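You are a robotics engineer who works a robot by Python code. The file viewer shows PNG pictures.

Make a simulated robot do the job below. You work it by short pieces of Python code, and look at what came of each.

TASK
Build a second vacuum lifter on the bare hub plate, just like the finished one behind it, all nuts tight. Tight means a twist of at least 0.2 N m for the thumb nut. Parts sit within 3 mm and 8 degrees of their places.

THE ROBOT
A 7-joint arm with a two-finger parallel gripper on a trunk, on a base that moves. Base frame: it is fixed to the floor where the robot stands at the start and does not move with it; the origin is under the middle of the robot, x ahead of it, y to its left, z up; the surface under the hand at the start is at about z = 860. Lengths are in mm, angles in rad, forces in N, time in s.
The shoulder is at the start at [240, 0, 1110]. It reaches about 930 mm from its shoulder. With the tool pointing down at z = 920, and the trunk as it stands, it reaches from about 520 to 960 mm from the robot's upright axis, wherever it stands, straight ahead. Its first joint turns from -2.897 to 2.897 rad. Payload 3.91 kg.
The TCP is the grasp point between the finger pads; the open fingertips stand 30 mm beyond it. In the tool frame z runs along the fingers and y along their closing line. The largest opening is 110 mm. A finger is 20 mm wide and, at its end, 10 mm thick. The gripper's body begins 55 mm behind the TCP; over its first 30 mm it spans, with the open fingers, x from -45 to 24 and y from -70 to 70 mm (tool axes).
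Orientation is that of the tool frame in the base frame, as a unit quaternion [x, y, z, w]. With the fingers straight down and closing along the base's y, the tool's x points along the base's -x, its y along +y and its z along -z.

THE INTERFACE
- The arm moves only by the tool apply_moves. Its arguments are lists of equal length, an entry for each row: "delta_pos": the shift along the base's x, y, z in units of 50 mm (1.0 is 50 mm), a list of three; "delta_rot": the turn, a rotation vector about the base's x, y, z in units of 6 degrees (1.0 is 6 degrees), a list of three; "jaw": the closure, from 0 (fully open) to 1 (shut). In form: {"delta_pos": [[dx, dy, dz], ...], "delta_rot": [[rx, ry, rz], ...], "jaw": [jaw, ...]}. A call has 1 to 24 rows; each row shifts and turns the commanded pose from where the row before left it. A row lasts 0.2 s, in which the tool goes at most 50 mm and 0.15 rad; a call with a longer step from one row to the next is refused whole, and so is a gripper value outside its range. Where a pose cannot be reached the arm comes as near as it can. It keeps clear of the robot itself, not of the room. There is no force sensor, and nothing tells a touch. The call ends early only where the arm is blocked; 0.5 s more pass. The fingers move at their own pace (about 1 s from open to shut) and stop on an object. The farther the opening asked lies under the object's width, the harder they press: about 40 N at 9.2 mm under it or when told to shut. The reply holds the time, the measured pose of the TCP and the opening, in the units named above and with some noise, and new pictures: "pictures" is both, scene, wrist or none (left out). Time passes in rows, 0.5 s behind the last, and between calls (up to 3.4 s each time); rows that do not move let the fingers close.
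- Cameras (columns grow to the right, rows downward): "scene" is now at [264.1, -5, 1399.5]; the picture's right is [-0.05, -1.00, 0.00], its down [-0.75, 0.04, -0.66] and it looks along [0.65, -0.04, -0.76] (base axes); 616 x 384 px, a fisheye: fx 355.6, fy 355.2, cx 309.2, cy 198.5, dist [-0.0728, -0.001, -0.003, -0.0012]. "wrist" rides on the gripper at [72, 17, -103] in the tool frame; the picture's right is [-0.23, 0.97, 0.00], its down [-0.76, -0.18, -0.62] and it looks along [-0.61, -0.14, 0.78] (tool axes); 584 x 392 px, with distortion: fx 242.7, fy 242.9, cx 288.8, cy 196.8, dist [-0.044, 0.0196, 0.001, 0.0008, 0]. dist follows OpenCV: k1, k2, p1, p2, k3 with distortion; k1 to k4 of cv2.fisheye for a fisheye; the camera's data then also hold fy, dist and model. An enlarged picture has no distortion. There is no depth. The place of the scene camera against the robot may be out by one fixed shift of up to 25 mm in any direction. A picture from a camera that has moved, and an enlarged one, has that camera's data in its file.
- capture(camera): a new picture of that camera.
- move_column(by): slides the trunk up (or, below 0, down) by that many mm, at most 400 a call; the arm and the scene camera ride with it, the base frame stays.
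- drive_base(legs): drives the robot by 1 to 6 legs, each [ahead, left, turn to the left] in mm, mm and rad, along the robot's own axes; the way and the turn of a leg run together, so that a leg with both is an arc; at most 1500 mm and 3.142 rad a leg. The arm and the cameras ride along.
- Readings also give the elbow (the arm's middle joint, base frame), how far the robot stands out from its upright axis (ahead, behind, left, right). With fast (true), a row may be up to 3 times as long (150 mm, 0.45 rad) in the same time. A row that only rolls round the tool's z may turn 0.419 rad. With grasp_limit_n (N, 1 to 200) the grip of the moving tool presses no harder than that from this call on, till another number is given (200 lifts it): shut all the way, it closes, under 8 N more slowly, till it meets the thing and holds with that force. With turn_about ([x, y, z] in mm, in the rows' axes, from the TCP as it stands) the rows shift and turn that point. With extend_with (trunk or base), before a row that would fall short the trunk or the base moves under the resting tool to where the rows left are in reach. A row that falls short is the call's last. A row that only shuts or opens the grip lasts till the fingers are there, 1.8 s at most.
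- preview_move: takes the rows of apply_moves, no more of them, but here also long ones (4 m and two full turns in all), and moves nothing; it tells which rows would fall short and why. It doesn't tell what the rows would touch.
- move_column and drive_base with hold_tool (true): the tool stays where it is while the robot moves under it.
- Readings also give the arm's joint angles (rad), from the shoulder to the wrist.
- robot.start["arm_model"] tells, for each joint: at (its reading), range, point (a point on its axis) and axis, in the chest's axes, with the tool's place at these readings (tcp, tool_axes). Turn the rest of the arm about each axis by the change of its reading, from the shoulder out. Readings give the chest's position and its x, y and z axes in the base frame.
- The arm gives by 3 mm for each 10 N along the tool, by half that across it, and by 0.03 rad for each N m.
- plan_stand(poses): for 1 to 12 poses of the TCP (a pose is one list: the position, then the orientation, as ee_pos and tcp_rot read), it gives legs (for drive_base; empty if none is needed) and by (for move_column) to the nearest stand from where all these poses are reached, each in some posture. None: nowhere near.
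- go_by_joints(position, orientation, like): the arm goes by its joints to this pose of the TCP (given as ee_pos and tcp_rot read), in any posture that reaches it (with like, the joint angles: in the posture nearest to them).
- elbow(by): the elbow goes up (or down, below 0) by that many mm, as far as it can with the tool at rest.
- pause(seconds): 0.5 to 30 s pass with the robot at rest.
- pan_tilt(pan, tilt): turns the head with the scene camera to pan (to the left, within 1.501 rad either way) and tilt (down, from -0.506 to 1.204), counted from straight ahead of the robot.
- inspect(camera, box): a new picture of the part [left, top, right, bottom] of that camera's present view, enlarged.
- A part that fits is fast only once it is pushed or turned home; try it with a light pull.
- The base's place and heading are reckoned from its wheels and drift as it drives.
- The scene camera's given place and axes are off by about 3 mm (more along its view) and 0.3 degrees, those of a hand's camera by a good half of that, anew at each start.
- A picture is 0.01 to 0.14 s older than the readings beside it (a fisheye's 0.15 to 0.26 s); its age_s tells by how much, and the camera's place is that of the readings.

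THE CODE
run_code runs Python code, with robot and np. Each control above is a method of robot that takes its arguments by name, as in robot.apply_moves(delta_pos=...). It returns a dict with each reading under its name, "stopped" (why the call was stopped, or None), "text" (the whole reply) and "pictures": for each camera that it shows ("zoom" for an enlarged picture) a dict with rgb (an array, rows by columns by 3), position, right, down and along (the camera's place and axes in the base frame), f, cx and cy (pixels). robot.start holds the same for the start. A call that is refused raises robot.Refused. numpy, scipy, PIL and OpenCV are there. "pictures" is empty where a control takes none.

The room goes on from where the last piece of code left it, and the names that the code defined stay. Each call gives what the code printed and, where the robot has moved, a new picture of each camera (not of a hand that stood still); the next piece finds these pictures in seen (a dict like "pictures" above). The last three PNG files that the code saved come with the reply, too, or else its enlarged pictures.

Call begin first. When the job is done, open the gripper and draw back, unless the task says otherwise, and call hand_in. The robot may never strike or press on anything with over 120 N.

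Request:
begin()

```text
The code runs in /workdir/runs/start0.
clock: 0.0
ee_pos: [516.4, -204.9, 1174.9]
tcp_rot: [0.0, 1.0, 0.001, 0.001]
finger_gap: 110.1
joint angles: [-0.469, 1.881, 0.97, 2.039, 0.99, 1.92, 1.372]
elbow: [550.7, 127.1, 1238.3]
trunk travel left (down, up): [-625.0, 57.0]
robot x, y, heading: [4.6, 5.0, -0.001]
stands out: [624.0, 340.0, 340.0, 340.0]
chest position: [139.5, -0.3, 1109.4]
chest axes: [[1.0, 0.0, 0.0], [0.0, 1.0, 0.0], [0.0, 0.0, 1.0]]
head pan, tilt: [-0.054, 0.857]
at 0 s; pictures: scene, wrist
```

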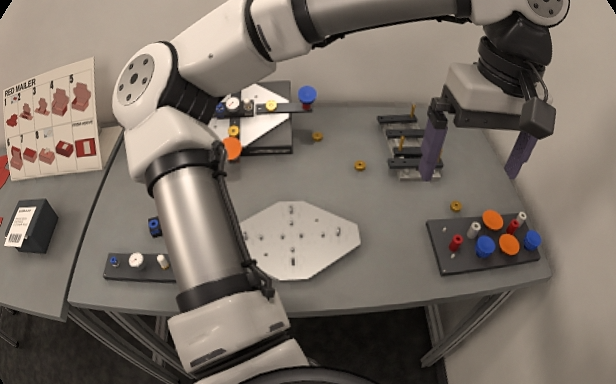

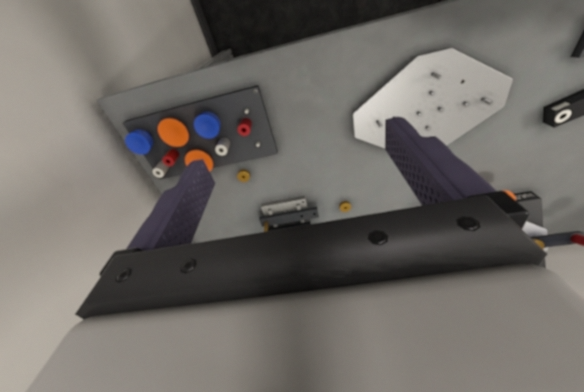

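```python
import json
s=robot.start
for k,v in s.items():
    if k=='pictures':
        for c,p in v.items():
            print(c,{kk:(vv if kk!='rgb' else vv.shape) for kk,vv in p.items()})
    else: print(k,v)
print([m for m in dir(robot) if not m.startswith('_')])
r=robot.inspect(camera='scene',box=[200,60,350,170])
print(r['text'])
r=robot.inspect(camera='scene',box=[350,85,470,215])
r=robot.inspect(camera='scene',box=[410,190,560,290])
```

```text
stopped None
text clock: 0.0
ee_pos: [516.4, -204.9, 1174.9]
tcp_rot: [0.0, 1.0, 0.001, 0.001]
finger_gap: 110.1
joint angles: [-0.469, 1.881, 0.97, 2.039, 0.99, 1.92, 1.372]
elbow: [550.7, 127.1, 1238.3]
trunk travel left (down, up): [-625.0, 57.0]
robot x, y, heading: [4.6, 5.0, -0.001]
stands out: [624.0, 340.0, 340.0, 340.0]
chest position: [139.5, -0.3, 1109.4]
chest axes: [[1.0, 0.0, 0.0], [0.0, 1.0, 0.0], [0.0, 0.0, 1.0]]
head pan, tilt: [-0.054, 0.857]
clock 0.0
ee_pos [516.4, -204.9, 1174.9]
tcp_rot [0.0, 1.0, 0.001, 0.001]
finger_gap 110.1
joint angles [-0.469, 1.881, 0.97, 2.039, 0.99, 1.92, 1.372]
elbow [550.7, 127.1, 1238.3]
trunk travel left (down, up) [-625.0, 57.0]
robot x, y, heading [4.6, 5.0, -0.001]
stands out [624.0, 340.0, 340.0, 340.0]
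chest position [139.5, -0.3, 1109.4]
chest axes [[1.0, 0.0, 0.0], [0.0, 1.0, 0.0], [0.0, 0.0, 1.0]]
head pan, tilt [-0.054, 0.857]
scene {'position': array([ 264.1,   -5. , 1399.5]), 'right': array([-0.0536, -0.9986,  0.    ]), 'down': array([-0.7545,  0.0405, -0.6551]), 'along': array([ 0.6541, -0.0351, -0.7556]), 'f': 355.6, 'cx': 309.2, 'cy': 198.5, 'fy': 355.2, 'dist': array([-0.0728, -0.001 , -0.003 , -0.0012]), 'model': 'fisheye', 'age_s': 0.168, 'rgb': (384, 616, 3)}
wrist {'position': array([ 444.8, -186.3, 1278.6]), 'right': array([ 2.274e-01,  9.739e-01, -4.000e-04]), 'down': array([ 0.7624, -0.1777,  0.6222]), 'along': array([ 0.6059, -0.1418, -0.7829]), 'f': 242.7, 'cx': 288.8, 'cy': 196.8, 'fy': 242.9, 'dist': array([-0.044 ,  0.0196,  0.001 ,  0.0008,  0.    ]), 'model': 'radial', 'age_s': 0.086, 'rgb': (392, 584, 3)}
arm_model {'at': [-0.47002, 1.88146, 0.9711, 2.03907, 0.99047, 1.91899, 1.37113], 'range': [[-2.86234, 2.86234], [-1.15192, 2.16421], [-2.56563, 2.56563], [0.03491, 2.56563], [-2.86234, 2.86234], [-2.00713, 2.00713], [-3.00197, 3.00197]], 'point': [[100.0, 0.0, 100.0], [100.0, 0.0, 0.0], [191.7, 46.6, 33.0], [413.4, 126.5, 129.0], [422.1, 21.0, 186.5], [376.3, -204.5, 270.1], [376.3, -204.5, 200.1]], 'axis': [[0.0, 0.0, -1.0], [0.4529, -0.8916, 0.0], [0.8489, 0.4312, 0.3057], [0.4806, -0.3889, -0.786], [-0.1869, -0.9211, 0.3415], [0.98, -0.1988, 0.0], [-0.0001, -0.0003, -1.0]], 'slides': [False, False, False, False, False, False, False], 'tcp': [376.3, -204.5, 65.1], 'tool_axes': [[-1.0, 0.0004, 0.0001], [0.0004, 1.0, -0.0003], [-0.0001, -0.0003, -1.0]]}
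['Refused', 'start']
3.72 times; it has an f, cx and cy of its own
at 0 s; pictures: 002_zoom.png, 003_zoom.png, 004_zoom.png
```

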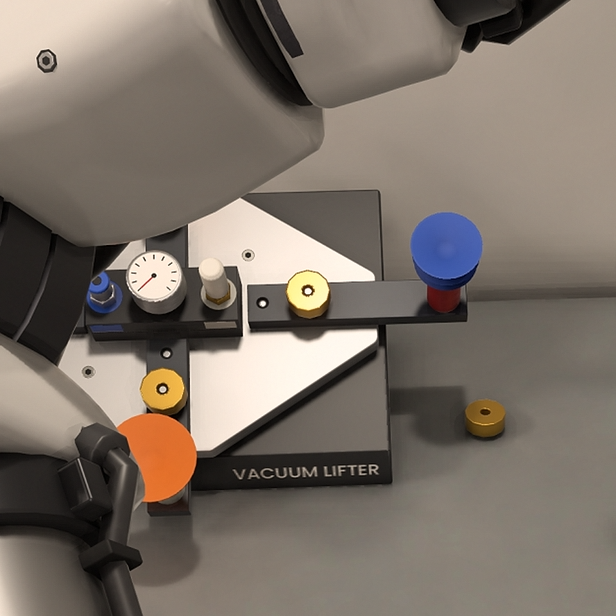

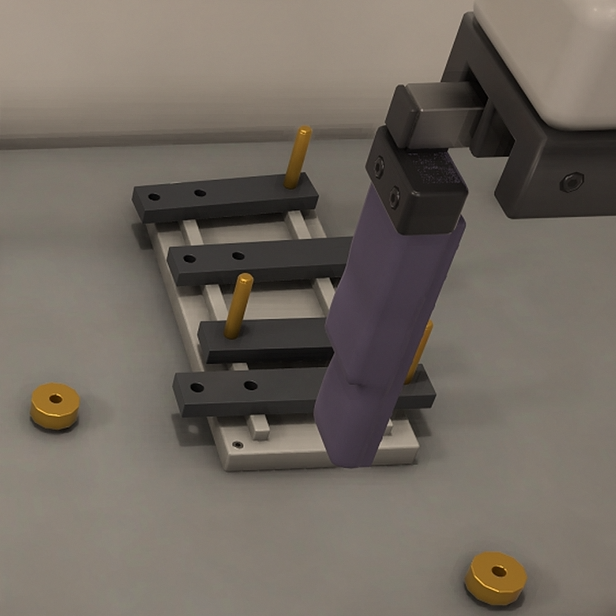

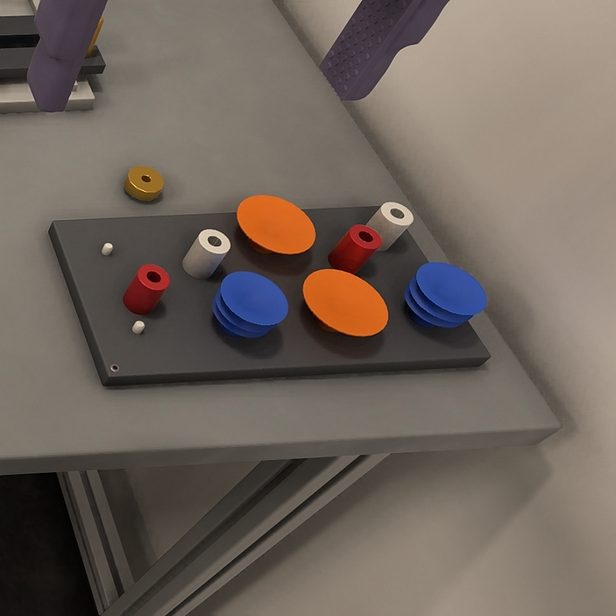

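```python
import cv2
from PIL import Image, ImageDraw
from scipy.spatial.transform import Rotation as Rot
from scipy.optimize import least_squares
np.set_printoptions(precision=2,suppress=True,linewidth=160)
def camR(p): return np.array([p['right'],p['down'],p['along']],float)
def ray(p,u,v):
    f=p['f'];fy=p.get('fy',f);K=np.array([[f,0,p['cx']],[0,fy,p['cy']],[0,0,1.]])
    pt=np.array([[[u,v]]],float)
    m=p.get('model')
    if m=='fisheye': x,y=cv2.fisheye.undistortPoints(pt,K,np.array(p['dist'],float))[0,0]
    elif m=='radial': x,y=cv2.undistortPoints(pt,K,np.array(p['dist'],float))[0,0]
    else: x,y=(u-p['cx'])/f,(v-p['cy'])/fy
    d=camR(p).T@np.array([x,y,1.]); return np.array(p['position'],float),d/np.linalg.norm(d)
def proj(p,P):
    P=np.atleast_2d(np.array(P,float)); Q=(P-np.array(p['position']))@camR(p).T
    f=p['f'];fy=p.get('fy',f);K=np.array([[f,0,p['cx']],[0,fy,p['cy']],[0,0,1.]]);m=p.get('model')
    if m=='fisheye': o=cv2.fisheye.projectPoints(Q.reshape(-1,1,3),np.zeros(3),np.zeros(3),K,np.array(p['dist'],float))[0]
    elif m=='radial': o=cv2.projectPoints(Q.reshape(-1,1,3),np.zeros(3),np.zeros(3),K,np.array(p['dist'],float))[0]
    else: o=np.c_[Q[:,0]/Q[:,2]*f+p['cx'],Q[:,1]/Q[:,2]*fy+p['cy']]
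    return o.reshape(-1,2).squeeze()
def atz(p,u,v,z):
    o,d=ray(p,u,v); return o+d*(z-o[2])/d[2]
def tri(obs):
    A=np.zeros((3,3));b=np.zeros(3);rs=[]
    for p,u,v in obs:
        o,d=ray(p,u,v);M=np.eye(3)-np.outer(d,d);A+=M;b+=M@o;rs.append((o,M))
    X=np.linalg.solve(A,b); return X,[round(float(np.linalg.norm(M@(X-o))),2) for o,M in rs]
Z={}
def zoom(cam,box,name=None):
    r=robot.inspect(camera=cam,box=[int(round(b)) for b in box]); p=r['pictures']['zoom']
    if name: Z[name]=p
    return p
p=zoom('scene',[225,185,375,295],'hub0'); print({k:v for k,v in p.items() if k!='rgb'},p['rgb'].shape)
p=zoom('scene',[90,195,200,295],'left0')
p=zoom('wrist',[340,30,530,170],'hubw0'); print({k:v for k,v in p.items() if k!='rgb'},p['rgb'].shape)
S0=s['pictures']['scene']
for n,uv in dict(hub=(293,240),tl=(68,305),tr=(551,273),bk=(400,104),nut1=(317,136),nut2=(360,166),nut3=(456,206),ltray=(135,266),fin=(235,110)).items():
    print(n,atz(S0,*uv,860))
```

```text
{'position': array([ 264.1,   -5. , 1399.5]), 'right': array([-0.05, -1.  ,  0.  ]), 'down': array([-0.75,  0.04, -0.66]), 'along': array([ 0.65, -0.04, -0.76]), 'f': 1388.5, 'cx': 347.2, 'cy': 135.3, 'age_s': 0.168} (616, 616, 3)
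{'position': array([ 444.8, -186.3, 1278.6]), 'right': array([ 0.23,  0.97, -0.  ]), 'down': array([ 0.76, -0.18,  0.62]), 'along': array([ 0.61, -0.14, -0.78]), 'f': 659.3, 'cx': -113.0, 'cy': 464.3, 'age_s': 0.086} (391, 584, 3)
hub [632.03   5.01 860.  ]
tl [477.88 461.53 860.  ]
tr [ 497.38 -525.04  860.  ]
bk [1069.53 -304.31  860.  ]
nut1 [929.06 -59.48 860.  ]
nut2 [ 820.1  -147.22  860.  ]
nut3 [ 693.41 -339.71  860.  ]
ltray [577.87 312.49 860.  ]
fin [1059.45  153.83  860.  ]
at 0 s; pictures: 005_zoom.png, 006_zoom.png, 007_zoom.png
```

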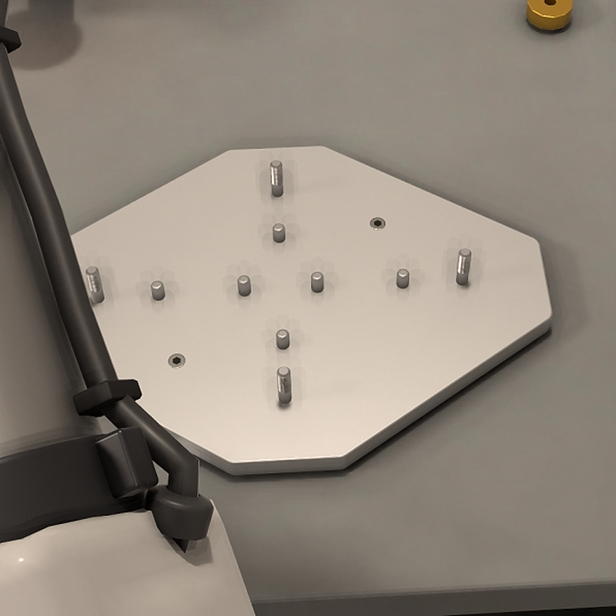

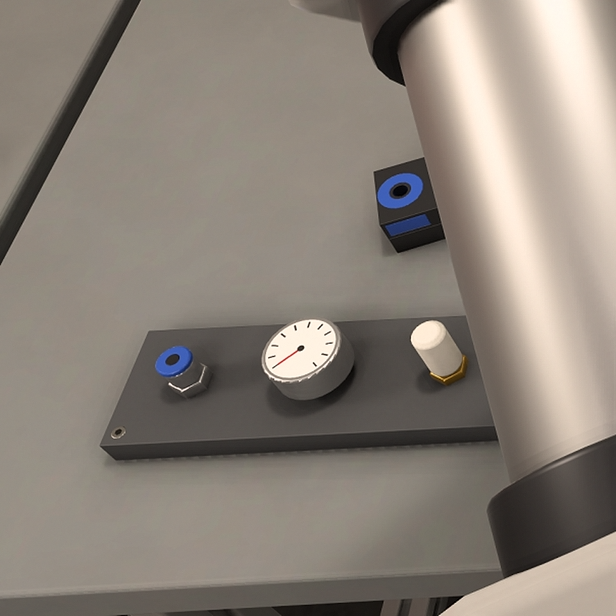

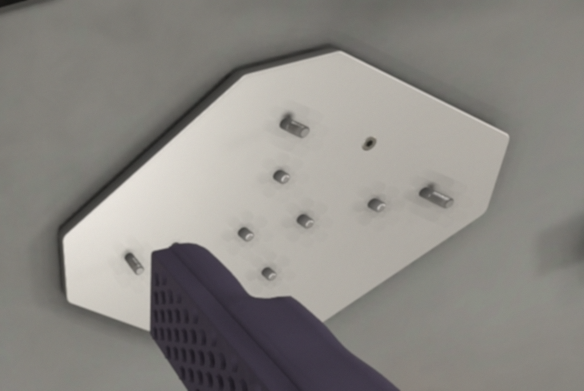

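```python
ST={'pos':np.array(s['ee_pos'],float),'R':Rot.from_quat([0,1,0,0]),'jaw':0.0,'last':s}
R0=Rot.from_quat([0,1,0,0])
def Rdown(yaw_deg): return Rot.from_euler('z',yaw_deg,degrees=True)*R0
def brief(r):
    R=Rot.from_quat(r['tcp_rot']); e=(R*ST['R'].inv()).as_rotvec(degrees=True)
    print('t%.1f'%r['clock'],'pos',np.array(r['ee_pos']),'err',np.array(r['ee_pos'])-ST['pos'],'roterr',e,'gap',r['finger_gap'],'q',np.array(r['joint angles']),'elb',r['elbow'],'STOP:'+str(r['stopped']) if r['stopped'] else '')
def rows_to(pos,R,step=45,rstep=0.14,p0=None,R0_=None):
    p0=ST['pos'] if p0 is None else p0; Ra=ST['R'] if R0_ is None else R0_
    dp=np.array(pos,float)-p0; rv=(R*Ra.inv()).as_rotvec()
    n=int(max(1,np.ceil(np.linalg.norm(dp)/step),np.ceil(np.linalg.norm(rv)/rstep)))
    return [list(dp/n/50)]*n,[list(np.degrees(rv)/n/6)]*n
def send(dps,drs,jaws,pictures='none',quiet=False,**kw):
    r=None
    for i in range(0,len(dps),24):
        a,b,c=dps[i:i+24],drs[i:i+24],jaws[i:i+24]
        last=i+24>=len(dps)
        r=robot.apply_moves(delta_pos=[[float(x) for x in v] for v in a],delta_rot=[[float(x) for x in v] for v in b],jaw=[float(x) for x in c],pictures=pictures if last else 'none',**kw)
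        for v,w in zip(a,b):
            ST['pos']=ST['pos']+np.array(v)*50; ST['R']=Rot.from_rotvec(np.array(w)*6,degrees=True)*ST['R']
        ST['jaw']=c[-1]; ST['last']=r
        if r['stopped']:
            print('STOPPED',r['text']); break
    if not quiet: brief(r)
    return r
def move(pos=None,R=None,jaw=None,step=45,rstep=0.14,**kw):
    pos=ST['pos'] if pos is None else pos; R=ST['R'] if R is None else R; jaw=ST['jaw'] if jaw is None else jaw
    a,b=rows_to(pos,R,step,rstep)
    return send(a,b,[jaw]*len(a),**kw)
def preview(way):
    p=ST['pos'];Ra=ST['R'];A=[];B=[]
    for pos,R in way:
        a,b=rows_to(pos,R,1e9,1e9,p,Ra);A+=a;B+=b;p=np.array(pos,float);Ra=R
    r=robot.preview_move(delta_pos=[[float(x) for x in v] for v in A],delta_rot=[[float(x) for x in v] for v in B],jaw=[ST['jaw']]*len(A)); print(r['text']); return r
preview([([600,0,1160],R0),([480,330,1175],Rdown(20))])
r=move([600,0,1160],R0)
print(r['text'])
r=move([480,330,1175],Rdown(20))
```

```text
every row is in reach
t1.5 pos [ 597.7   -0.1 1161.3] err [-2.3 -0.1  1.3] roterr [-0.11  0.11 -0.11] gap 110.1 q [-1.11  1.9   1.04  2.03  1.01  1.86  2.05] elb [415.2, 289.0, 1241.6] 
clock: 1.5
ee_pos: [597.7, -0.1, 1161.3]
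tcp_rot: [0.001, 1.0, -0.001, -0.001]
finger_gap: 110.1
joint angles: [-1.115, 1.901, 1.037, 2.032, 1.014, 1.861, 2.053]
elbow: [415.2, 289.0, 1241.6]
joints allow a turn about the tool's z of: [1.047, -0.873]
trunk travel left (down, up): [-625.0, 57.0]
robot x, y, heading: [4.6, 5.0, -0.001]
stands out: [647.0, 340.0, 353.0, 340.0]
chest position: [139.4, -0.4, 1109.5]
chest axes: [[1.0, -0.0001, 0.0002], [0.0001, 1.0, 0.0001], [-0.0002, -0.0001, 1.0]]
head pan, tilt: [-0.054, 0.857]
t3.6 pos [ 479.5  331.6 1173.3] err [-0.5  1.6 -1.7] roterr [-0.21 -0.15 -0.08] gap 110.1 q [-1.95  1.89  1.08  1.85  1.1   1.92  2.72] elb [145.2, 324.6, 1239.2]
at 4 s; pictures: scene, wrist
```

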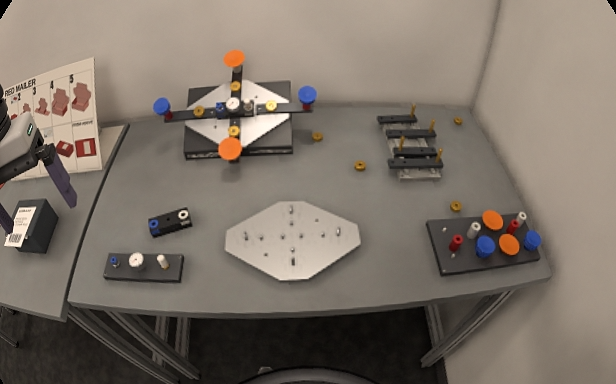

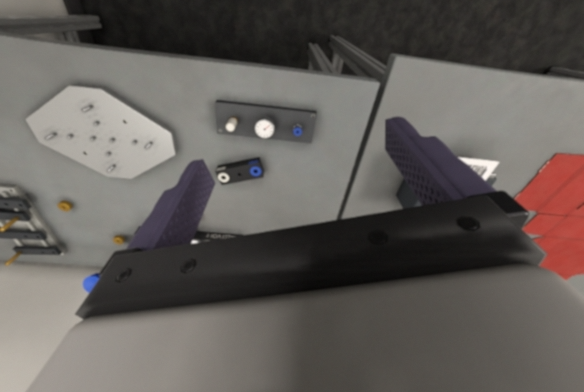

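```python
Z['S1']=seen['scene'];Z['W1']=seen['wrist']
p=zoom('scene',[148,30,322,180],'fin1')
p=zoom('scene',[150,60,253,163],'finL')
p=zoom('scene',[220,60,323,163],'finR')
```

```text
at 4 s; pictures: 012_zoom.png, 013_zoom.png, 014_zoom.png
```

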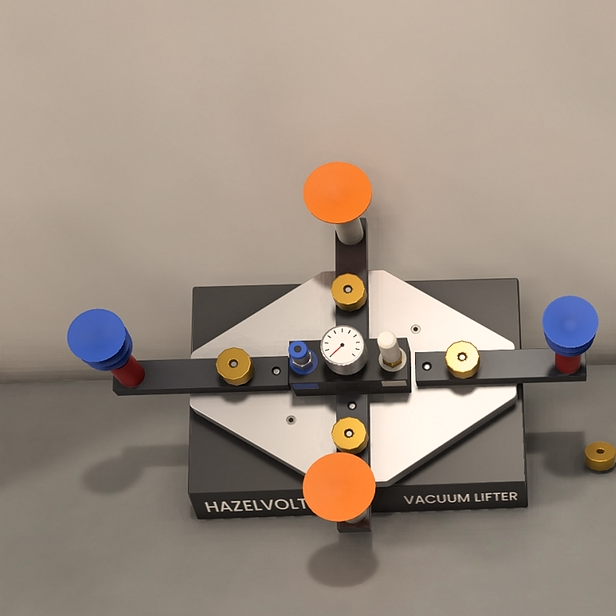

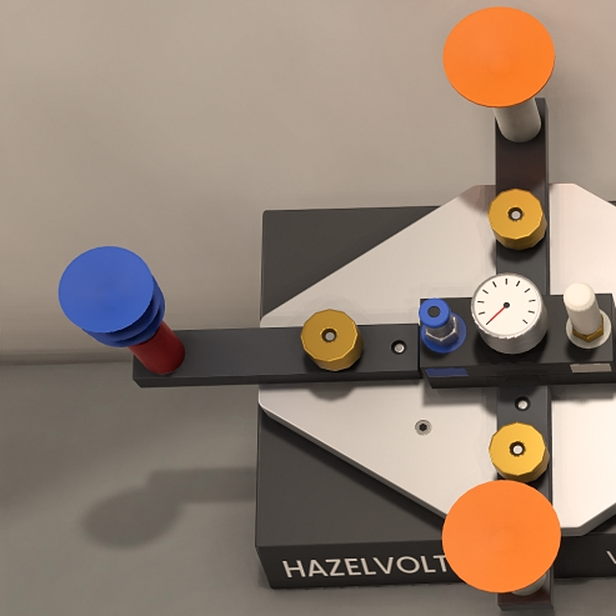

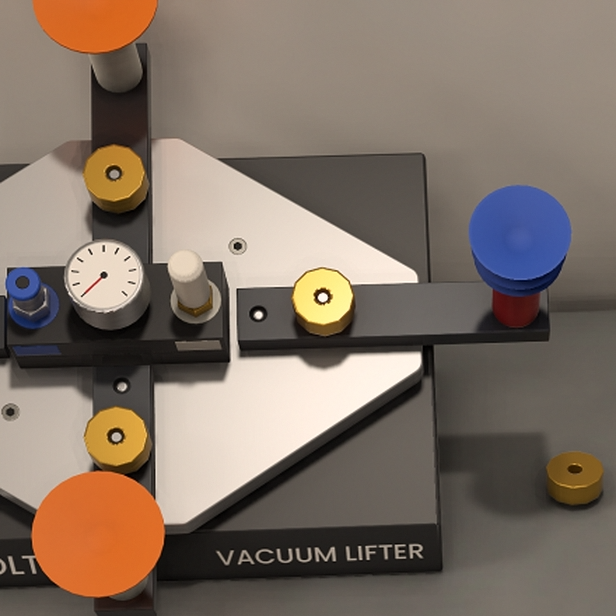

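```python
p=zoom('scene',[368,88,471,191],'rack1')
p=zoom('scene',[98,190,201,293],'left1')
p=zoom('scene',[220,170,366,316],'hub1')
```

```text
at 4 s; pictures: 015_zoom.png, 016_zoom.png, 017_zoom.png
```

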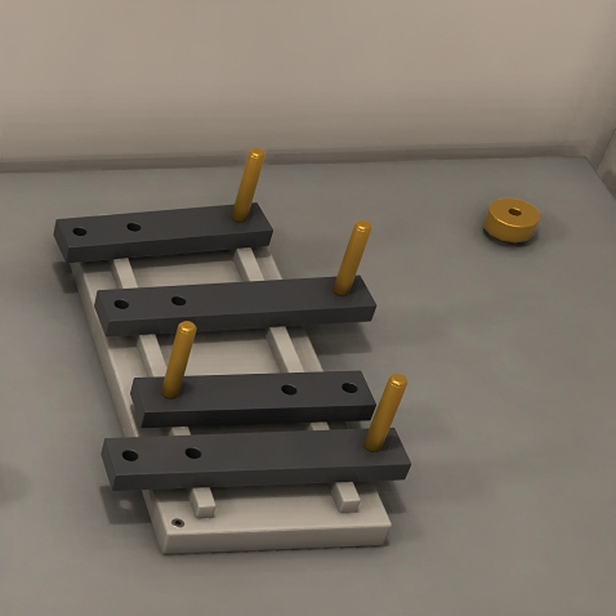

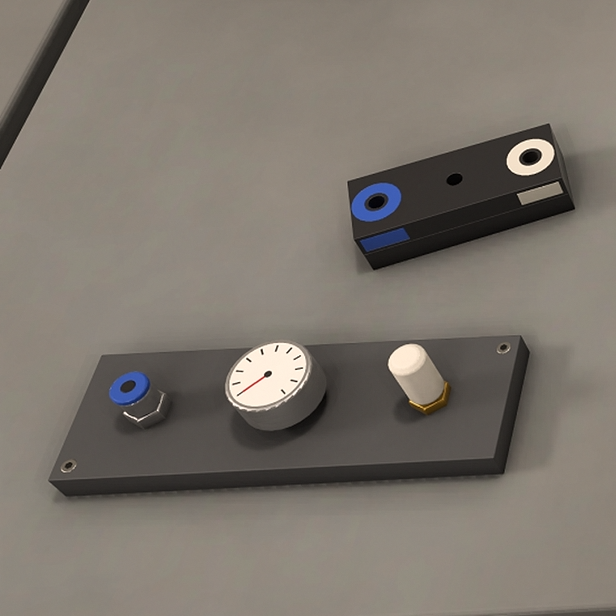

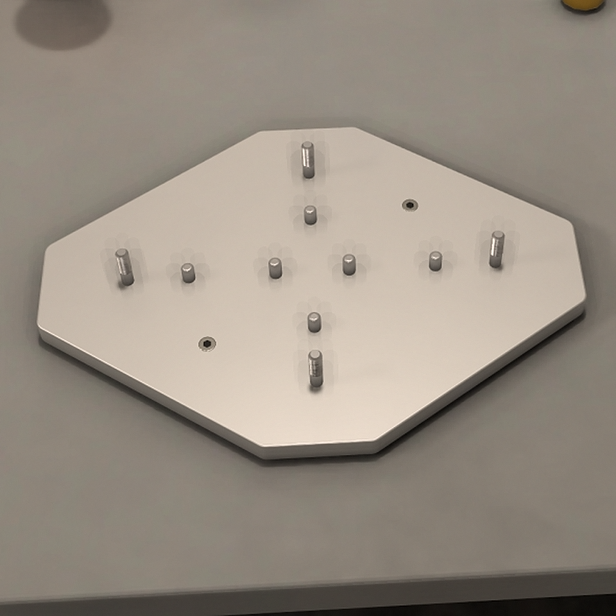

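```python
S1=Z['S1']
for n,uv,z in [('farnut',(458,121),865),('arm1',(397,119),890),('arm2',(410,133),890),('arm3',(414,151),890),('arm4',(415,163),890),('blue2',(533,239),900),('block',(170,220),880),('fit',(115,261),890),('wallcorner',(470,113),860)]:
    print(n,atz(S1,*uv,z))
move([600,100,1120],R0)
r=move([630,0,1000],R0)
L=[]
for i in range(8):
    r=robot.capture(camera='wrist'); 
    if i==0: print(r['text'], r.keys())
    r=robot.pause(seconds=0.5)
    L.append(r['ee_pos']+r['tcp_rot']+r['joint angles'])
np.set_printoptions(precision=3)
print(np.array(L))
p=zoom('wrist',[200,30,380,150],'t'); print({k:v for k,v in p.items() if k!='rgb'})
```

```text
farnut [ 989.5  -457.42  865.  ]
arm1 [ 956.29 -261.63  890.  ]
arm2 [ 899.92 -280.69  890.  ]
arm3 [ 834.6  -272.45  890.  ]
arm4 [ 795.25 -263.86  890.  ]
blue2 [ 564.39 -473.6   900.  ]
block [673.04 246.21 880.  ]
fit [569.94 343.3  890.  ]
wallcorner [1040.01 -522.13  860.  ]
t5.3 pos [ 599.7  100.4 1122.7] err [-0.3  0.4  2.7] roterr [ 0.11 -0.11  0.23] gap 110.1 q [-1.42  1.95  1.17  2.06  1.05  1.72  2.38] elb [323.5, 321.4, 1254.5] 
t6.6 pos [629.7  -1.7 999.9] err [-0.3 -1.7 -0.1] roterr [ 0.34  0.11 -0.11] gap 110.1 q [-1.12  1.89  1.47  2.16  1.25  1.48  2.1 ] elb [420.2, 291.5, 1226.8] 
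taken dict_keys(['stopped', 'text', 'taken', 'pictures'])
[[ 629.7     -1.5   1000.4      0.001    1.       0.002    0.      -1.122    1.89     1.464    2.162    1.248    1.482    2.103]
 [ 629.8     -1.5   1000.4      0.001    1.       0.002    0.      -1.124    1.89     1.464    2.162    1.248    1.482    2.103]
 [ 629.8     -1.5   1000.4      0.001    1.       0.002    0.      -1.124    1.89     1.464    2.162    1.248    1.482    2.103]
 [ 629.8     -1.5   1000.4      0.001    1.       0.002    0.      -1.124    1.89     1.464    2.162    1.248    1.482    2.103]
 [ 629.8     -1.5   1000.4      0.001    1.       0.002    0.      -1.124    1.89     1.464    2.162    1.248    1.482    2.103]
 [ 629.8     -1.5   1000.4      0.001    1.       0.002    0.      -1.124    1.89     1.464    2.162    1.248    1.482    2.103]
 [ 629.8     -1.5   1000.4      0.001    1.       0.002    0.      -1.124    1.89     1.464    2.162    1.248    1.482    2.103]
 [ 629.8     -1.5   1000.4      0.001    1.       0.002    0.      -1.124    1.89     1.464    2.162    1.248    1.482    2.103]]
{'position': array([ 557.6,   15.2, 1104.3]), 'right': array([0.23 , 0.973, 0.004]), 'down': array([ 0.761, -0.182,  0.622]), 'along': array([ 0.606, -0.14 , -0.783]), 'f': 768.5, 'cx': 288.6, 'cy': 539.9, 'age_s': 0.093}
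at 11 s; pictures: scene, wrist, 036_zoom.png
```

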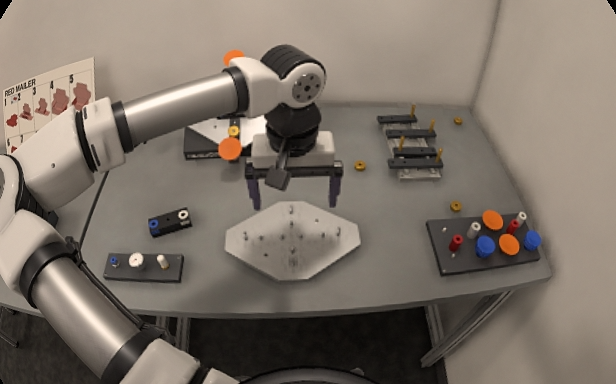

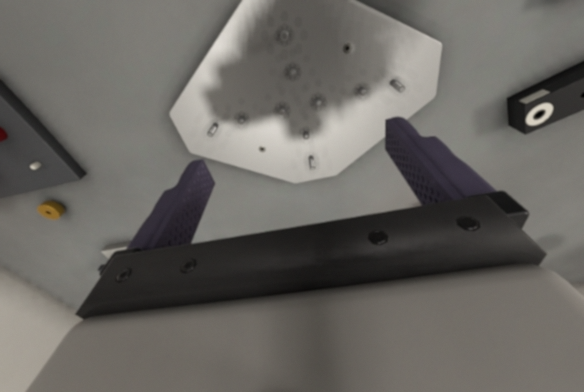

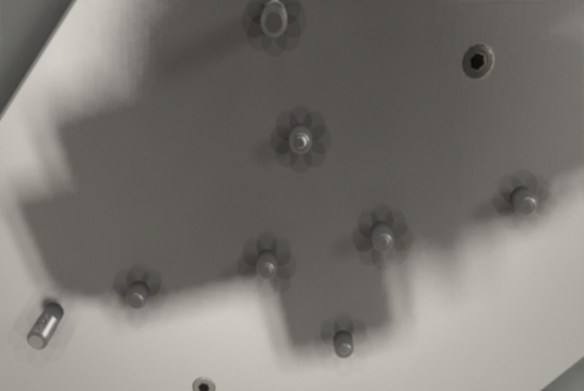

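```python
np.set_printoptions(precision=2)
def strip(p): return {k:v for k,v in p.items() if k!='rgb'}
SZ={'wrist':(584,392),'scene':(616,384)}
def boxat(cam,uv,mag=6):
    W,H=SZ[cam]
    if cam=='wrist': w,h=W/mag,H/mag
    else: w=h=W/mag
    l=np.clip(uv[0]-w/2,0,W-w-1);t=np.clip(uv[1]-h/2,0,H-h-1)
    return [l,t,l+w,t+h]
def darkblob(p,uv,rad,frac=0.5,win=None):
    g=cv2.GaussianBlur(cv2.cvtColor(p['rgb'],cv2.COLOR_RGB2GRAY).astype(np.float32),(0,0),1.0)
    H,W=g.shape; yy,xx=np.mgrid[:H,:W]
    win=win or rad*4
    gs=cv2.GaussianBlur(g,(0,0),max(1,rad*0.4))
    m=(xx-uv[0])**2+(yy-uv[1])**2<win**2
    if not m.any(): return None
    i=np.argmin(np.where(m,gs,1e9));c=np.array([i%W,i//W],float)
    for it in range(3):
        d=np.hypot(xx-c[0],yy-c[1]); lo=gs[int(round(c[1])),int(round(c[0]))]
        hi=np.percentile(g[(d>rad*1.2)&(d<rad*1.8)],40)
        b=((g<lo+(hi-lo)*frac)&(d<rad*1.7)).astype(np.uint8)
        n,lab=cv2.connectedComponents(b); l=lab[int(round(c[1])),int(round(c[0]))]
        if l==0: return None
        k=lab==l; c=np.array([xx[k].mean(),yy[k].mean()])
    return c,k.sum(),lo,hi
sA,e=tri([(Z['hub1'],207,343.5),(Z['t'],478,61),(Z['hubw0'],369,143)]);print(sA,e)
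print(tri([(Z['t'],478,61),(Z['hubw0'],369,143)]))
sB,e=tri([(Z['hub1'],410,205),(Z['t'],203.5,387)]);print(sB,e)
for a,b in [((275,262),(382,240)),((349,258),(266,267)),((314,316),(301,142)),((435,255),(137,297))]:
    print(tri([(Z['hub1'],*a),(Z['t'],*b)]))
for a,b in [((307,222),(382,240)),((247,235),(266,267)),((283,177),(301,142)),((379,206),(527,204))]:
    print(tri([(Z['hubw0'],*a),(Z['t'],*b)]))
```

```text
[592.56  54.74 877.36] [3.43, 2.36, 1.31]
(array([593.94,  57.13, 875.56]), [0.57, 0.57])
[673.14 -41.98 860.57] [0.29, 0.29]
(array([632.7 ,  24.19, 875.87]), [1.95, 1.95])
(array([633.22, -10.02, 874.92]), [1.45, 1.45])
(array([602.34,   7.09, 876.25]), [1.88, 1.88])
(array([633.2 , -50.03, 874.26]), [0.82, 0.82])
(array([629.36,  25.97, 883.58]), [0.8, 0.8])
(array([629.45,  -7.59, 883.11]), [0.65, 0.65])
(array([600.16,   9.44, 881.73]), [0.93, 0.93])
(array([629.58,  66.23, 882.23]), [0.69, 0.69])
at 11 s; pictures: none, as the robot has not moved
```

```python
# gripper mask in the wrist picture (open fingers)
maskimg=np.zeros((392,584),np.uint8)
cv2.fillPoly(maskimg,[np.array([[0,392],[70,310],[95,262],[125,240],[155,195],[195,152],[212,160],[222,185],[205,232],[415,200],[380,150],[380,112],[405,110],[445,135],[495,188],[515,188],[535,215],[560,265],[584,285],[584,392]],np.int32)],1)
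def wristcam_pred(pos,R):
    Rt=R.as_matrix(); p=dict(s['pictures']['wrist']); 
    ax=np.array([[-0.2274,0.9739,0.0],[-0.7624,-0.1777,-0.6222],[-0.6059,-0.1418,0.7829]])
    p['position']=np.array(pos)+Rt@np.array([72,17,-103.]);p['right'],p['down'],p['along']=ax@Rt.T
    return p
def vis(p,P,mg=12):
    u,v=proj(p,P); 
    return mg<u<584-mg and mg<v<392-mg and not maskimg[int(v),int(u)]
FE={'sA':np.array([593.,56.5,873.]),'sB':np.array([665.,-38.,873.])}
CAL=[]
def calshot():
    r=robot.pause(seconds=0.5); w=robot.capture(camera='wrist')['pictures']['wrist']
    rec={'r':{k:r[k] for k in ['ee_pos','tcp_rot','joint angles']},'w':w,'z':{}}
    for n,P in FE.items():
        if vis(w,P):
            p=zoom('wrist',boxat('wrist',proj(w,P),5)); rec['z'][n]=p
    CAL.append(rec); return rec
def tilt(yaw,ax=0,ay=0): return Rdown(yaw)*Rot.from_rotvec([ax,ay,0],degrees=True)
poses=[([630,0,1000],tilt(0)),([660,20,950],tilt(0)),([620,50,945],tilt(30)),([660,-30,945],tilt(-20)),([640,-20,980],tilt(-60)),([600,30,945],tilt(-90)),([660,-50,950],tilt(-90)),([630,-10,1030],tilt(-90))]
for pos,R in poses:
    move(pos,R); rec=calshot(); print(list(rec['z']))
def montage(ims,name,cols=4,size=(292,196),labels=None):
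    rows=(len(ims)+cols-1)//cols; M=Image.new('RGB',(cols*size[0],rows*size[1]))
    for i,im in enumerate(ims):
        I=Image.fromarray(im).resize(size,Image.LANCZOS)
        if labels: ImageDraw.Draw(I).text((3,3),str(labels[i]),fill=(255,255,0))
        M.paste(I,((i%cols)*size[0],(i//cols)*size[1]))
    M.save(name)
montage([p['rgb'] for c in CAL for p in c['z'].values()],'m.png')
```

```text
t10.9 pos [ 629.8   -1.5 1000.4] err [-0.2 -1.5  0.4] roterr [ 0.23  0.   -0.11] gap 110.1 q [-1.12  1.89  1.46  2.16  1.25  1.48  2.1 ] elb [418.2, 293.4, 1227.1] 
['sA', 'sB']
t12.3 pos [659.6  19.2 950.1] err [-0.4 -0.8  0.1] roterr [ 0.    0.11 -0.23] gap 110.1 q [-1.1   1.82  1.59  2.09  1.36  1.44  2.17] elb [428.3, 293.7, 1196.6] 
['sB']
t13.9 pos [619.2  48.8 944.9] err [-0.8 -1.2 -0.1] roterr [ 0.14 -0.08  0.13] gap 110.1 q [-1.25  1.86  1.6   2.22  1.35  1.38  1.67] elb [381.9, 313.4, 1211.9] 
['sA', 'sB']
t16.3 pos [661.  -30.3 944.8] err [ 1.  -0.3 -0.2] roterr [0.06 0.34 0.19] gap 110.1 q [-0.98  1.79  1.59  2.09  1.39  1.45  2.4 ] elb [465.1, 272.4, 1189.4] 
['sB']
t18.4 pos [642.2 -18.5 979.4] err [ 2.2  1.5 -0.6] roterr [-0.02 -0.26  2.26] gap 110.1 q [-0.99  1.5   1.31  2.14  1.5   1.83  3.01] elb [464.8, 283.2, 1088.0] 
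['sB']
t19.1 pos [640.5 -19.9 978. ] err [ 40.5 -49.9  33. ] roterr [ 0.   -0.16 32.26] gap 110.1 q [-0.99  1.5   1.31  2.14  1.5   1.83  3.  ] elb [464.8, 283.2, 1088.0] 
['sB']
t20.7 pos [ 702.1 -100.6  981. ] err [ 42.1 -50.6  31. ] roterr [ 0.16  0.   32.2 ] gap 110.1 q [-0.73  1.56  1.44  1.9   1.53  1.71  2.98] elb [531.3, 213.8, 1140.6] 
['sB']
t22.2 pos [ 669.5  -61.5 1063.7] err [ 39.5 -51.5  33.7] roterr [ 0.   -0.16 32.1 ] gap 110.1 q [-0.86  1.71  1.29  1.98  1.33  1.77  2.99] elb [498.4, 248.3, 1187.4] 
['sB']
at 23 s; pictures: scene, wrist, m.png
```

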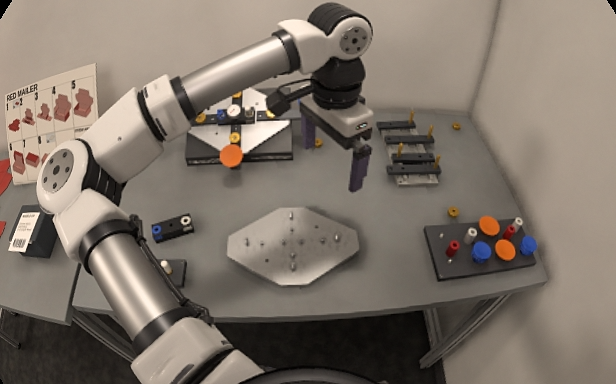

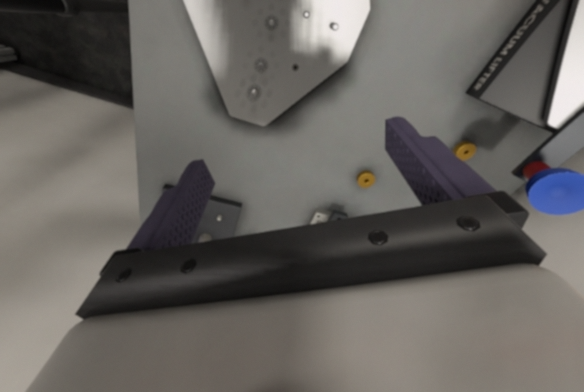

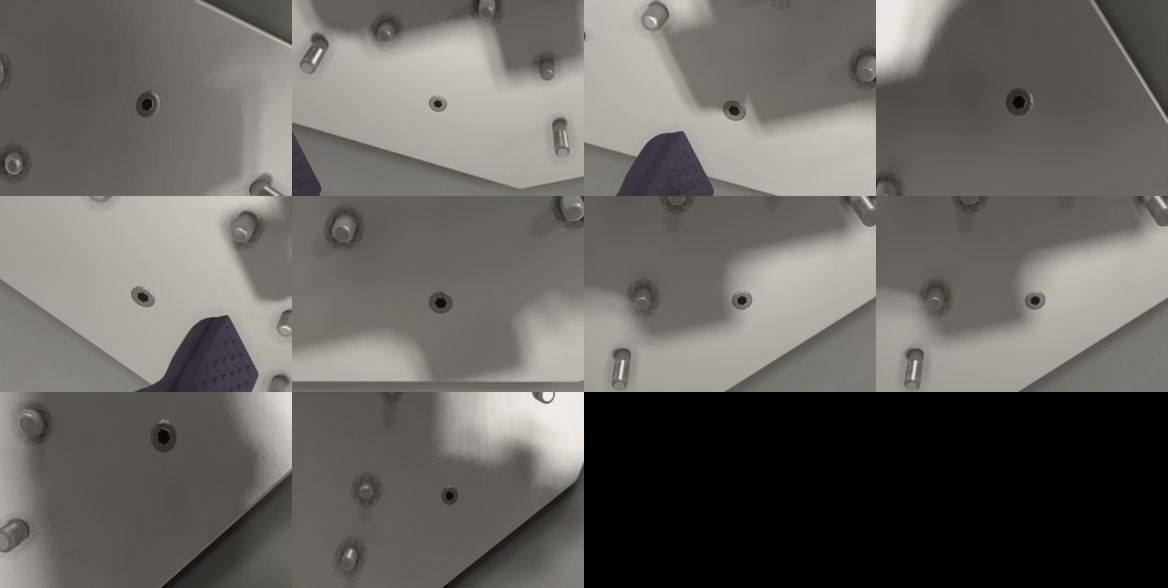

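```python
class Short(Exception): pass
def resync(r=None):
    r=r or robot.pause(seconds=0.5); ST['pos']=np.array(r['ee_pos'],float); ST['R']=Rot.from_quat(r['tcp_rot']); ST['last']=r; return r
def send(dps,drs,jaws,pictures='none',quiet=False,tol=7,**kw):
    r=None
    for i in range(0,len(dps),24):
        a,b,c=dps[i:i+24],drs[i:i+24],jaws[i:i+24]
        last=i+24>=len(dps)
        r=robot.apply_moves(delta_pos=[[float(x) for x in v] for v in a],delta_rot=[[float(x) for x in v] for v in b],jaw=[float(x) for x in c],pictures=pictures if last else 'none',**kw)
        for v,w in zip(a,b):
            ST['pos']=ST['pos']+np.array(v)*50; ST['R']=Rot.from_rotvec(np.array(w)*6,degrees=True)*ST['R']
        ST['jaw']=c[-1]; ST['last']=r
        ep=np.linalg.norm(np.array(r['ee_pos'])-ST['pos']); er=np.degrees((Rot.from_quat(r['tcp_rot'])*ST['R'].inv()).magnitude())
        if r['stopped'] or ep>tol or er>3 or 'short' in r['text']:
            brief(r); print(r['text']); resync(r); raise Short('fell short / stopped')
    if not quiet: brief(r)
    return r
r=resync(); print(r['text'])
poses=[([630,0,1020],tilt(20)),([640,0,990],tilt(60)),([630,10,960],tilt(90)),([600,60,945],tilt(90)),([660,-30,945],tilt(100)),([630,0,1040],tilt(120)),([620,10,970],tilt(150)),([620,10,970],tilt(180)),([590,40,945],tilt(180)),([650,-30,945],tilt(200)),([630,0,990],tilt(230)),([630,0,970],tilt(260))]
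for pos,R in poses:
    d=(R*ST['R'].inv()).magnitude()
    move(pos,R); rec=calshot(); print(list(rec['z']), ST['last']['chest position'])
montage([p['rgb'] for c in CAL[8:] for p in c['z'].values()],'m.png',cols=5,size=(234,157))
```

```text
clock: 23.2
ee_pos: [669.6, -61.9, 1063.3]
tcp_rot: [0.484, 0.875, 0.0, 0.0]
finger_gap: 110.1
joint angles: [-0.859, 1.71, 1.293, 1.974, 1.328, 1.768, 2.991]
elbow: [503.7, 246.8, 1190.8]
trunk travel left (down, up): [-643.0, 39.0]
robot x, y, heading: [4.6, 5.0, -0.001]
stands out: [735.0, 340.0, 340.0, 340.0]
chest position: [140.3, 0.2, 1130.4]
chest axes: [[1.0, 0.0, 0.0], [0.0, 1.0, 0.0], [0.0, 0.0, 1.0]]
head pan, tilt: [-0.054, 0.857]
t25.5 pos [ 630.2    2.2 1020. ] err [ 0.2  2.2 -0. ] roterr [-0.21 -0.15 -0.08] gap 110.1 q [-1.11  1.75  1.39  2.16  1.33  1.61  1.72] elb [425.8, 304.7, 1198.9] 
['sA', 'sB'] [140.2, 0.3, 1130.4]
t27.4 pos [640.3   0.8 989.4] err [ 0.3  0.8 -0.6] roterr [-0.06  0.1   0.26] gap 110.1 q [-1.1   1.79  1.49  2.15  1.34  1.52  1.04] elb [430.6, 298.4, 1203.4] 
['sA', 'sB'] [139.9, -0.1, 1124.2]
t29.2 pos [630.8  11.2 962. ] err [0.8 1.2 2. ] roterr [-0.08  0.08 -0.16] gap 110.1 q [-1.13  1.81  1.55  2.18  1.36  1.45  0.53] elb [416.8, 299.9, 1204.3] 
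['sA', 'sB'] [140.3, -0.1, 1116.0]
t30.4 pos [600.8  62.3 945.8] err [0.8 2.3 0.8] roterr [-0.24 -0.08 -0.16] gap 110.1 q [-1.32  1.79  1.57  2.27  1.4   1.43  0.63] elb [363.6, 330.0, 1194.3] 
['sA'] [140.1, 0.1, 1116.0]
t32.0 pos [661.3 -29.4 944.8] err [ 1.3  0.6 -0.2] roterr [ 0.05  0.41 -0.02] gap 110.1 q [-0.98  1.8   1.61  2.09  1.38  1.42  0.31] elb [466.8, 271.2, 1195.8] 
['sB'] [140.1, 0.1, 1116.0]
t33.4 pos [ 629.9    0.7 1039.7] err [-0.1  0.7 -0.3] roterr [-0.06 -0.1  -0.  ] gap 110.1 q [-1.13  1.89  1.37  2.13  1.2   1.57  0.02] elb [416.3, 291.5, 1234.2] 
['sA', 'sB'] [140.2, 0.1, 1115.8]
t35.2 pos [619.8  10.2 970.1] err [-0.2  0.2  0.1] roterr [ 0.2   0.3  -0.02] gap 110.1 q [-1.16  1.87  1.54  2.21  1.31  1.42 -0.52] elb [409.2, 302.0, 1220.4] 
['sA', 'sB'] [139.7, 0.6, 1114.8]
t36.8 pos [620.4  11.3 970. ] err [0.4 1.3 0. ] roterr [ 0.11 -0.11 -0.  ] gap 110.1 q [-1.16  1.89  1.56  2.22  1.31  1.39 -1.03] elb [410.2, 300.3, 1230.7] 
['sA', 'sB'] [139.1, 0.5, 1116.5]
t38.2 pos [589.5  40.  945. ] err [-0.5  0.   0. ] roterr [-0.   -0.   -0.34] gap 110.1 q [-1.29  1.87  1.58  2.31  1.35  1.36 -1.  ] elb [370.7, 316.4, 1217.1] 
['sA'] [139.3, 0.0, 1112.5]
t39.7 pos [650.6 -30.5 943.3] err [ 0.6 -0.5 -1.7] roterr [ 0.27 -0.19  0.15] gap 110.1 q [-0.99  1.9   1.65  2.12  1.33  1.34 -1.44] elb [457.1, 265.9, 1224.6] 
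['sB'] [139.2, 0.0, 1112.5]
t41.4 pos [630.8   1.4 991.4] err [0.8 1.4 1.4] roterr [-0.1  -0.05 -0.05] gap 110.1 q [-1.13  1.88  1.48  2.17  1.27  1.47 -1.91] elb [418.7, 295.9, 1226.2] 
['sA', 'sB'] [140.8, 1.4, 1109.3]
t43.0 pos [630.5   1.9 971. ] err [0.5 1.9 1. ] roterr [-0.07  0.09  0.02] gap 110.1 q [-1.12  1.91  1.56  2.18  1.29  1.39 -2.43] elb [422.6, 292.4, 1230.7] 
['sA', 'sB'] [140.2, -0.2, 1111.2]
at 44 s; pictures: scene, wrist, m.png
```

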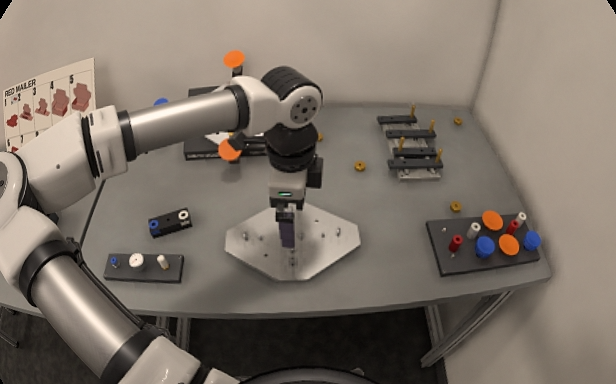

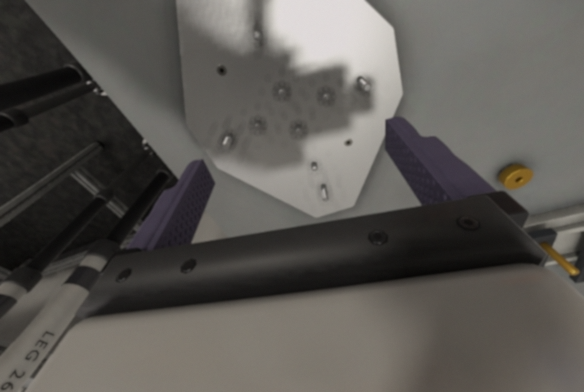

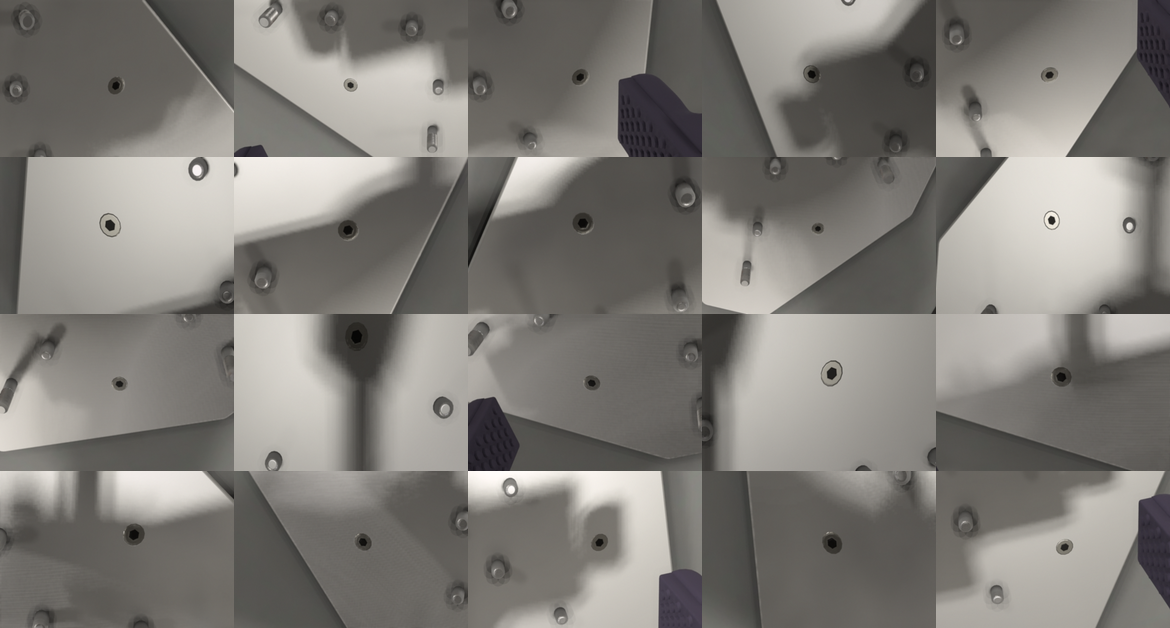

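```python
# nominal hand-eye from readings
Rs=[];ts=[]
for c in CAL:
    Rt=Rot.from_quat(c['r']['tcp_rot']); Rc=Rot.from_matrix(camR(c['w']).T)
    Rs.append((Rt.inv()*Rc).as_quat()); ts.append(Rt.inv().apply(c['w']['position']-np.array(c['r']['ee_pos'])))
HE_R=Rot.from_quat(Rs).mean(); HE_t=np.mean(ts,0)
print(HE_t,np.std(ts,0), np.degrees((Rot.from_quat(Rs)*HE_R.inv()).as_rotvec()).std(0))
def toolpose(p):
    R=Rot.from_matrix(camR(p).T)*HE_R.inv(); return np.array(p['position'])-R.apply(HE_t),R
OBS=[]
for i,c in enumerate(CAL):
    for n,p in c['z'].items():
        d=np.linalg.norm(FE[n]-p['position']); rad=1.7*p['f']/d
        o=darkblob(p,proj(p,FE[n]),rad,frac=0.4,win=45)
        OBS.append((i,n,p,o[0]))
def corr(p,x):
    q=dict(p); Rc=Rot.from_matrix(camR(p).T); tp,Rt=toolpose(p)
    q['position']=np.array(p['position'])+Rt.apply(x[:3]); M=(Rc*Rot.from_rotvec(x[3:6]/1000)).as_matrix().T
    q['right'],q['down'],q['along']=M; return q
def res(x):
    out=[]
    for i,n,p,uv in OBS:
        P=x[6:9] if n=='sA' else x[9:12]; q=corr(p,x)
        out+=list((proj(q,P)-uv)*((P-q['position'])@q['along'])/q['f'])
    return np.r_[out,x[:3]/2*0.15,x[3:6]/4*0.15]
o=least_squares(res,np.r_[np.zeros(6),FE['sA'],FE['sB']],loss='soft_l1',f_scale=0.3)
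print(o.x); rr=o.fun[:-6].reshape(-1,2); print('rms',rr.std())
for (i,n,p,uv),e in zip(OBS,rr): print(i,n,e)
print(np.sqrt(np.diag(np.linalg.inv(o.jac.T@o.jac)))*rr.std())
```

```text
[  72.7    16.89 -103.55] [1.09 0.9  0.88] [0.1  0.09 0.07]
Traceback (most recent call last):
  File "code10", line 16, in <module>
    OBS.append((i,n,p,o[0]))
                      ~^^^
TypeError: 'NoneType' object is not subscriptable
at 44 s; pictures: none, as the robot has not moved
```

```python
def socket(p,uv,rad,win=45):
    g=cv2.cvtColor(p['rgb'],cv2.COLOR_RGB2GRAY).astype(np.float32)
    H,W=g.shape; yy,xx=np.mgrid[:H,:W]
    lg=np.log(g+8); dog=cv2.GaussianBlur(lg,(0,0),rad*0.6)-cv2.GaussianBlur(lg,(0,0),rad*1.3)
    m=(xx-uv[0])**2+(yy-uv[1])**2<win**2
    i=np.argmin(np.where(m,dog,1e9));c=np.array([i%W,i//W],float)
    g=cv2.GaussianBlur(g,(0,0),0.8)
    for it in range(3):
        d=np.hypot(xx-c[0],yy-c[1]); lo=np.median(g[d<rad*0.4]); hi=np.percentile(g[(d>rad*1.15)&(d<rad*1.5)],50)
        b=((g<(lo+hi)/2)&(d<rad*1.5)).astype(np.uint8)
        n,lab=cv2.connectedComponents(b); l=lab[int(round(c[1])),int(round(c[0]))]
        k=lab==l; c=np.array([xx[k].mean(),yy[k].mean()])
    return c
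OBS=[];ims=[]
for i,c in enumerate(CAL):
    for n,p in c['z'].items():
        d=(FE[n]-p['position'])@p['along']; rad=1.6*p['f']/d
        uv=socket(p,proj(p,FE[n]),rad); OBS.append((i,n,p,uv))
        im=cv2.getRectSubPix(p['rgb'],(61,61),tuple(float(a) for a in uv)); im=cv2.resize(im,(122,122)); cv2.drawMarker(im,(61,61),(255,0,0),cv2.MARKER_CROSS,8); ims.append(im)
montage(ims,'m.png',cols=10,size=(100,100))
def corr(p,x,pos=None,R=None):
    q=dict(p); Rc=Rot.from_matrix(camR(p).T); tp,Rt=toolpose(p)
    if pos is not None: tp=np.array(pos)
    if R is not None: Rt=R; Rc=Rt*HE_R
    q['position']=tp+Rt.apply(HE_t+x[:3]); M=(Rc*Rot.from_rotvec(x[3:6]/1000)).as_matrix().T
    q['right'],q['down'],q['along']=M; return q
for mode in ['cam','ee','ee+q']:
    def res(x):
        out=[]
        for i,n,p,uv in OBS:
            P=x[6:9] if n=='sA' else x[9:12]; q=corr(p,x,None if mode=='cam' else CAL[i]['r']['ee_pos'],Rot.from_quat(CAL[i]['r']['tcp_rot']) if mode=='ee+q' else None)
            out+=list((proj(q,P)-uv)*((P-q['position'])@q['along'])/q['f'])
        return np.r_[out,x[:3]/2*0.15,x[3:6]/4*0.15]
    o=least_squares(res,np.r_[np.zeros(6),FE['sA'],FE['sB']],loss='soft_l1',f_scale=0.3)
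    print(mode,o.x); rr=o.fun[:-6].reshape(-1,2); print('rms',rr.std())
    if mode=='cam':
        ocam=o
        for (i,n,p,uv),e in zip(OBS,rr): print(i,n,e,toolpose(p)[0]-CAL[i]['r']['ee_pos'])
        print(np.sqrt(np.diag(np.linalg.inv(o.jac.T@o.jac)))*rr.std())
```

```text
cam [ -0.37  -2.28  -0.71  -3.82   0.33   0.42 596.25  54.97 873.11 669.03 -41.29 872.99]
rms 0.5838856021091956
0 sA [ 0.27 -0.02] [0.4  0.01 0.25]
0 sB [ 0.23 -0.19] [0.4  0.01 0.25]
1 sB [-0.04 -1.25] [ 1.44 -0.54  1.51]
2 sA [ 0.28 -0.03] [1.09 0.32 0.43]
2 sB [0.27 0.04] [1.09 0.32 0.43]
3 sB [0.72 0.38] [-0.58 -0.36 -0.61]
4 sB [-0.37 -0.17] [1.78 0.78 0.15]
5 sB [-0.4  -0.18] [1.68 0.79 0.14]
6 sB [ 0.05 -0.21] [ 0.84 -0.94  0.83]
7 sB [-0.26  0.39] [1.35 0.8  0.31]
8 sA [-0.03 -1.88] [ 1.99  0.42 -0.23]
8 sB [-0.49 -1.65] [ 1.99  0.42 -0.23]
9 sA [0.21 0.52] [ 0.56 -0.82  1.12]
9 sB [0.56 0.67] [ 0.56 -0.82  1.12]
10 sA [-0.04 -0.33] [ 0.36  1.   -0.41]
10 sB [-0.12 -0.17] [ 0.36  1.   -0.41]
11 sA [-0.17 -0.04] [0.58 0.03 1.08]
12 sB [-1.28 -0.04] [-1.16  0.08 -0.31]
13 sA [-0.33  0.27] [ 1.71 -1.07 -0.48]
13 sB [-0.28  0.35] [ 1.71 -1.07 -0.48]
14 sA [ 0.05 -0.68] [1.18 0.61 0.13]
14 sB [-0.05 -0.33] [1.18 0.61 0.13]
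15 sA [-0.11 -0.26] [ 0.08  0.26 -0.55]
15 sB [ 0.17 -0.67] [ 0.08  0.26 -0.55]
16 sA [-0.27  1.15] [ 1.88  0.14 -0.83]
17 sB [-0.46  0.32] [0.92 0.44 0.58]
18 sA [0.14 0.34] [-0.24  0.9  -1.22]
18 sB [0.19 0.28] [-0.24  0.9  -1.22]
19 sA [1.03 1.06] [ 0.3   1.19 -1.89]
19 sB [1.13 0.99] [ 0.3   1.19 -1.89]
[1.16 1.16 7.88 5.15 4.75 4.38 0.37 0.38 8.01 0.29 0.27 7.95]
ee [ -2.33  -2.17  -1.87   4.18  -0.33  -5.61 595.33  54.3  874.76 668.18 -41.13 874.69]
rms 0.46670021650866417
ee+q [ -2.05  -2.27  -1.5    2.62  -0.27  -3.73 595.52  54.33 874.61 668.2  -41.12 874.7 ]
rms 0.4873196691325173
at 44 s; pictures: m.png
```

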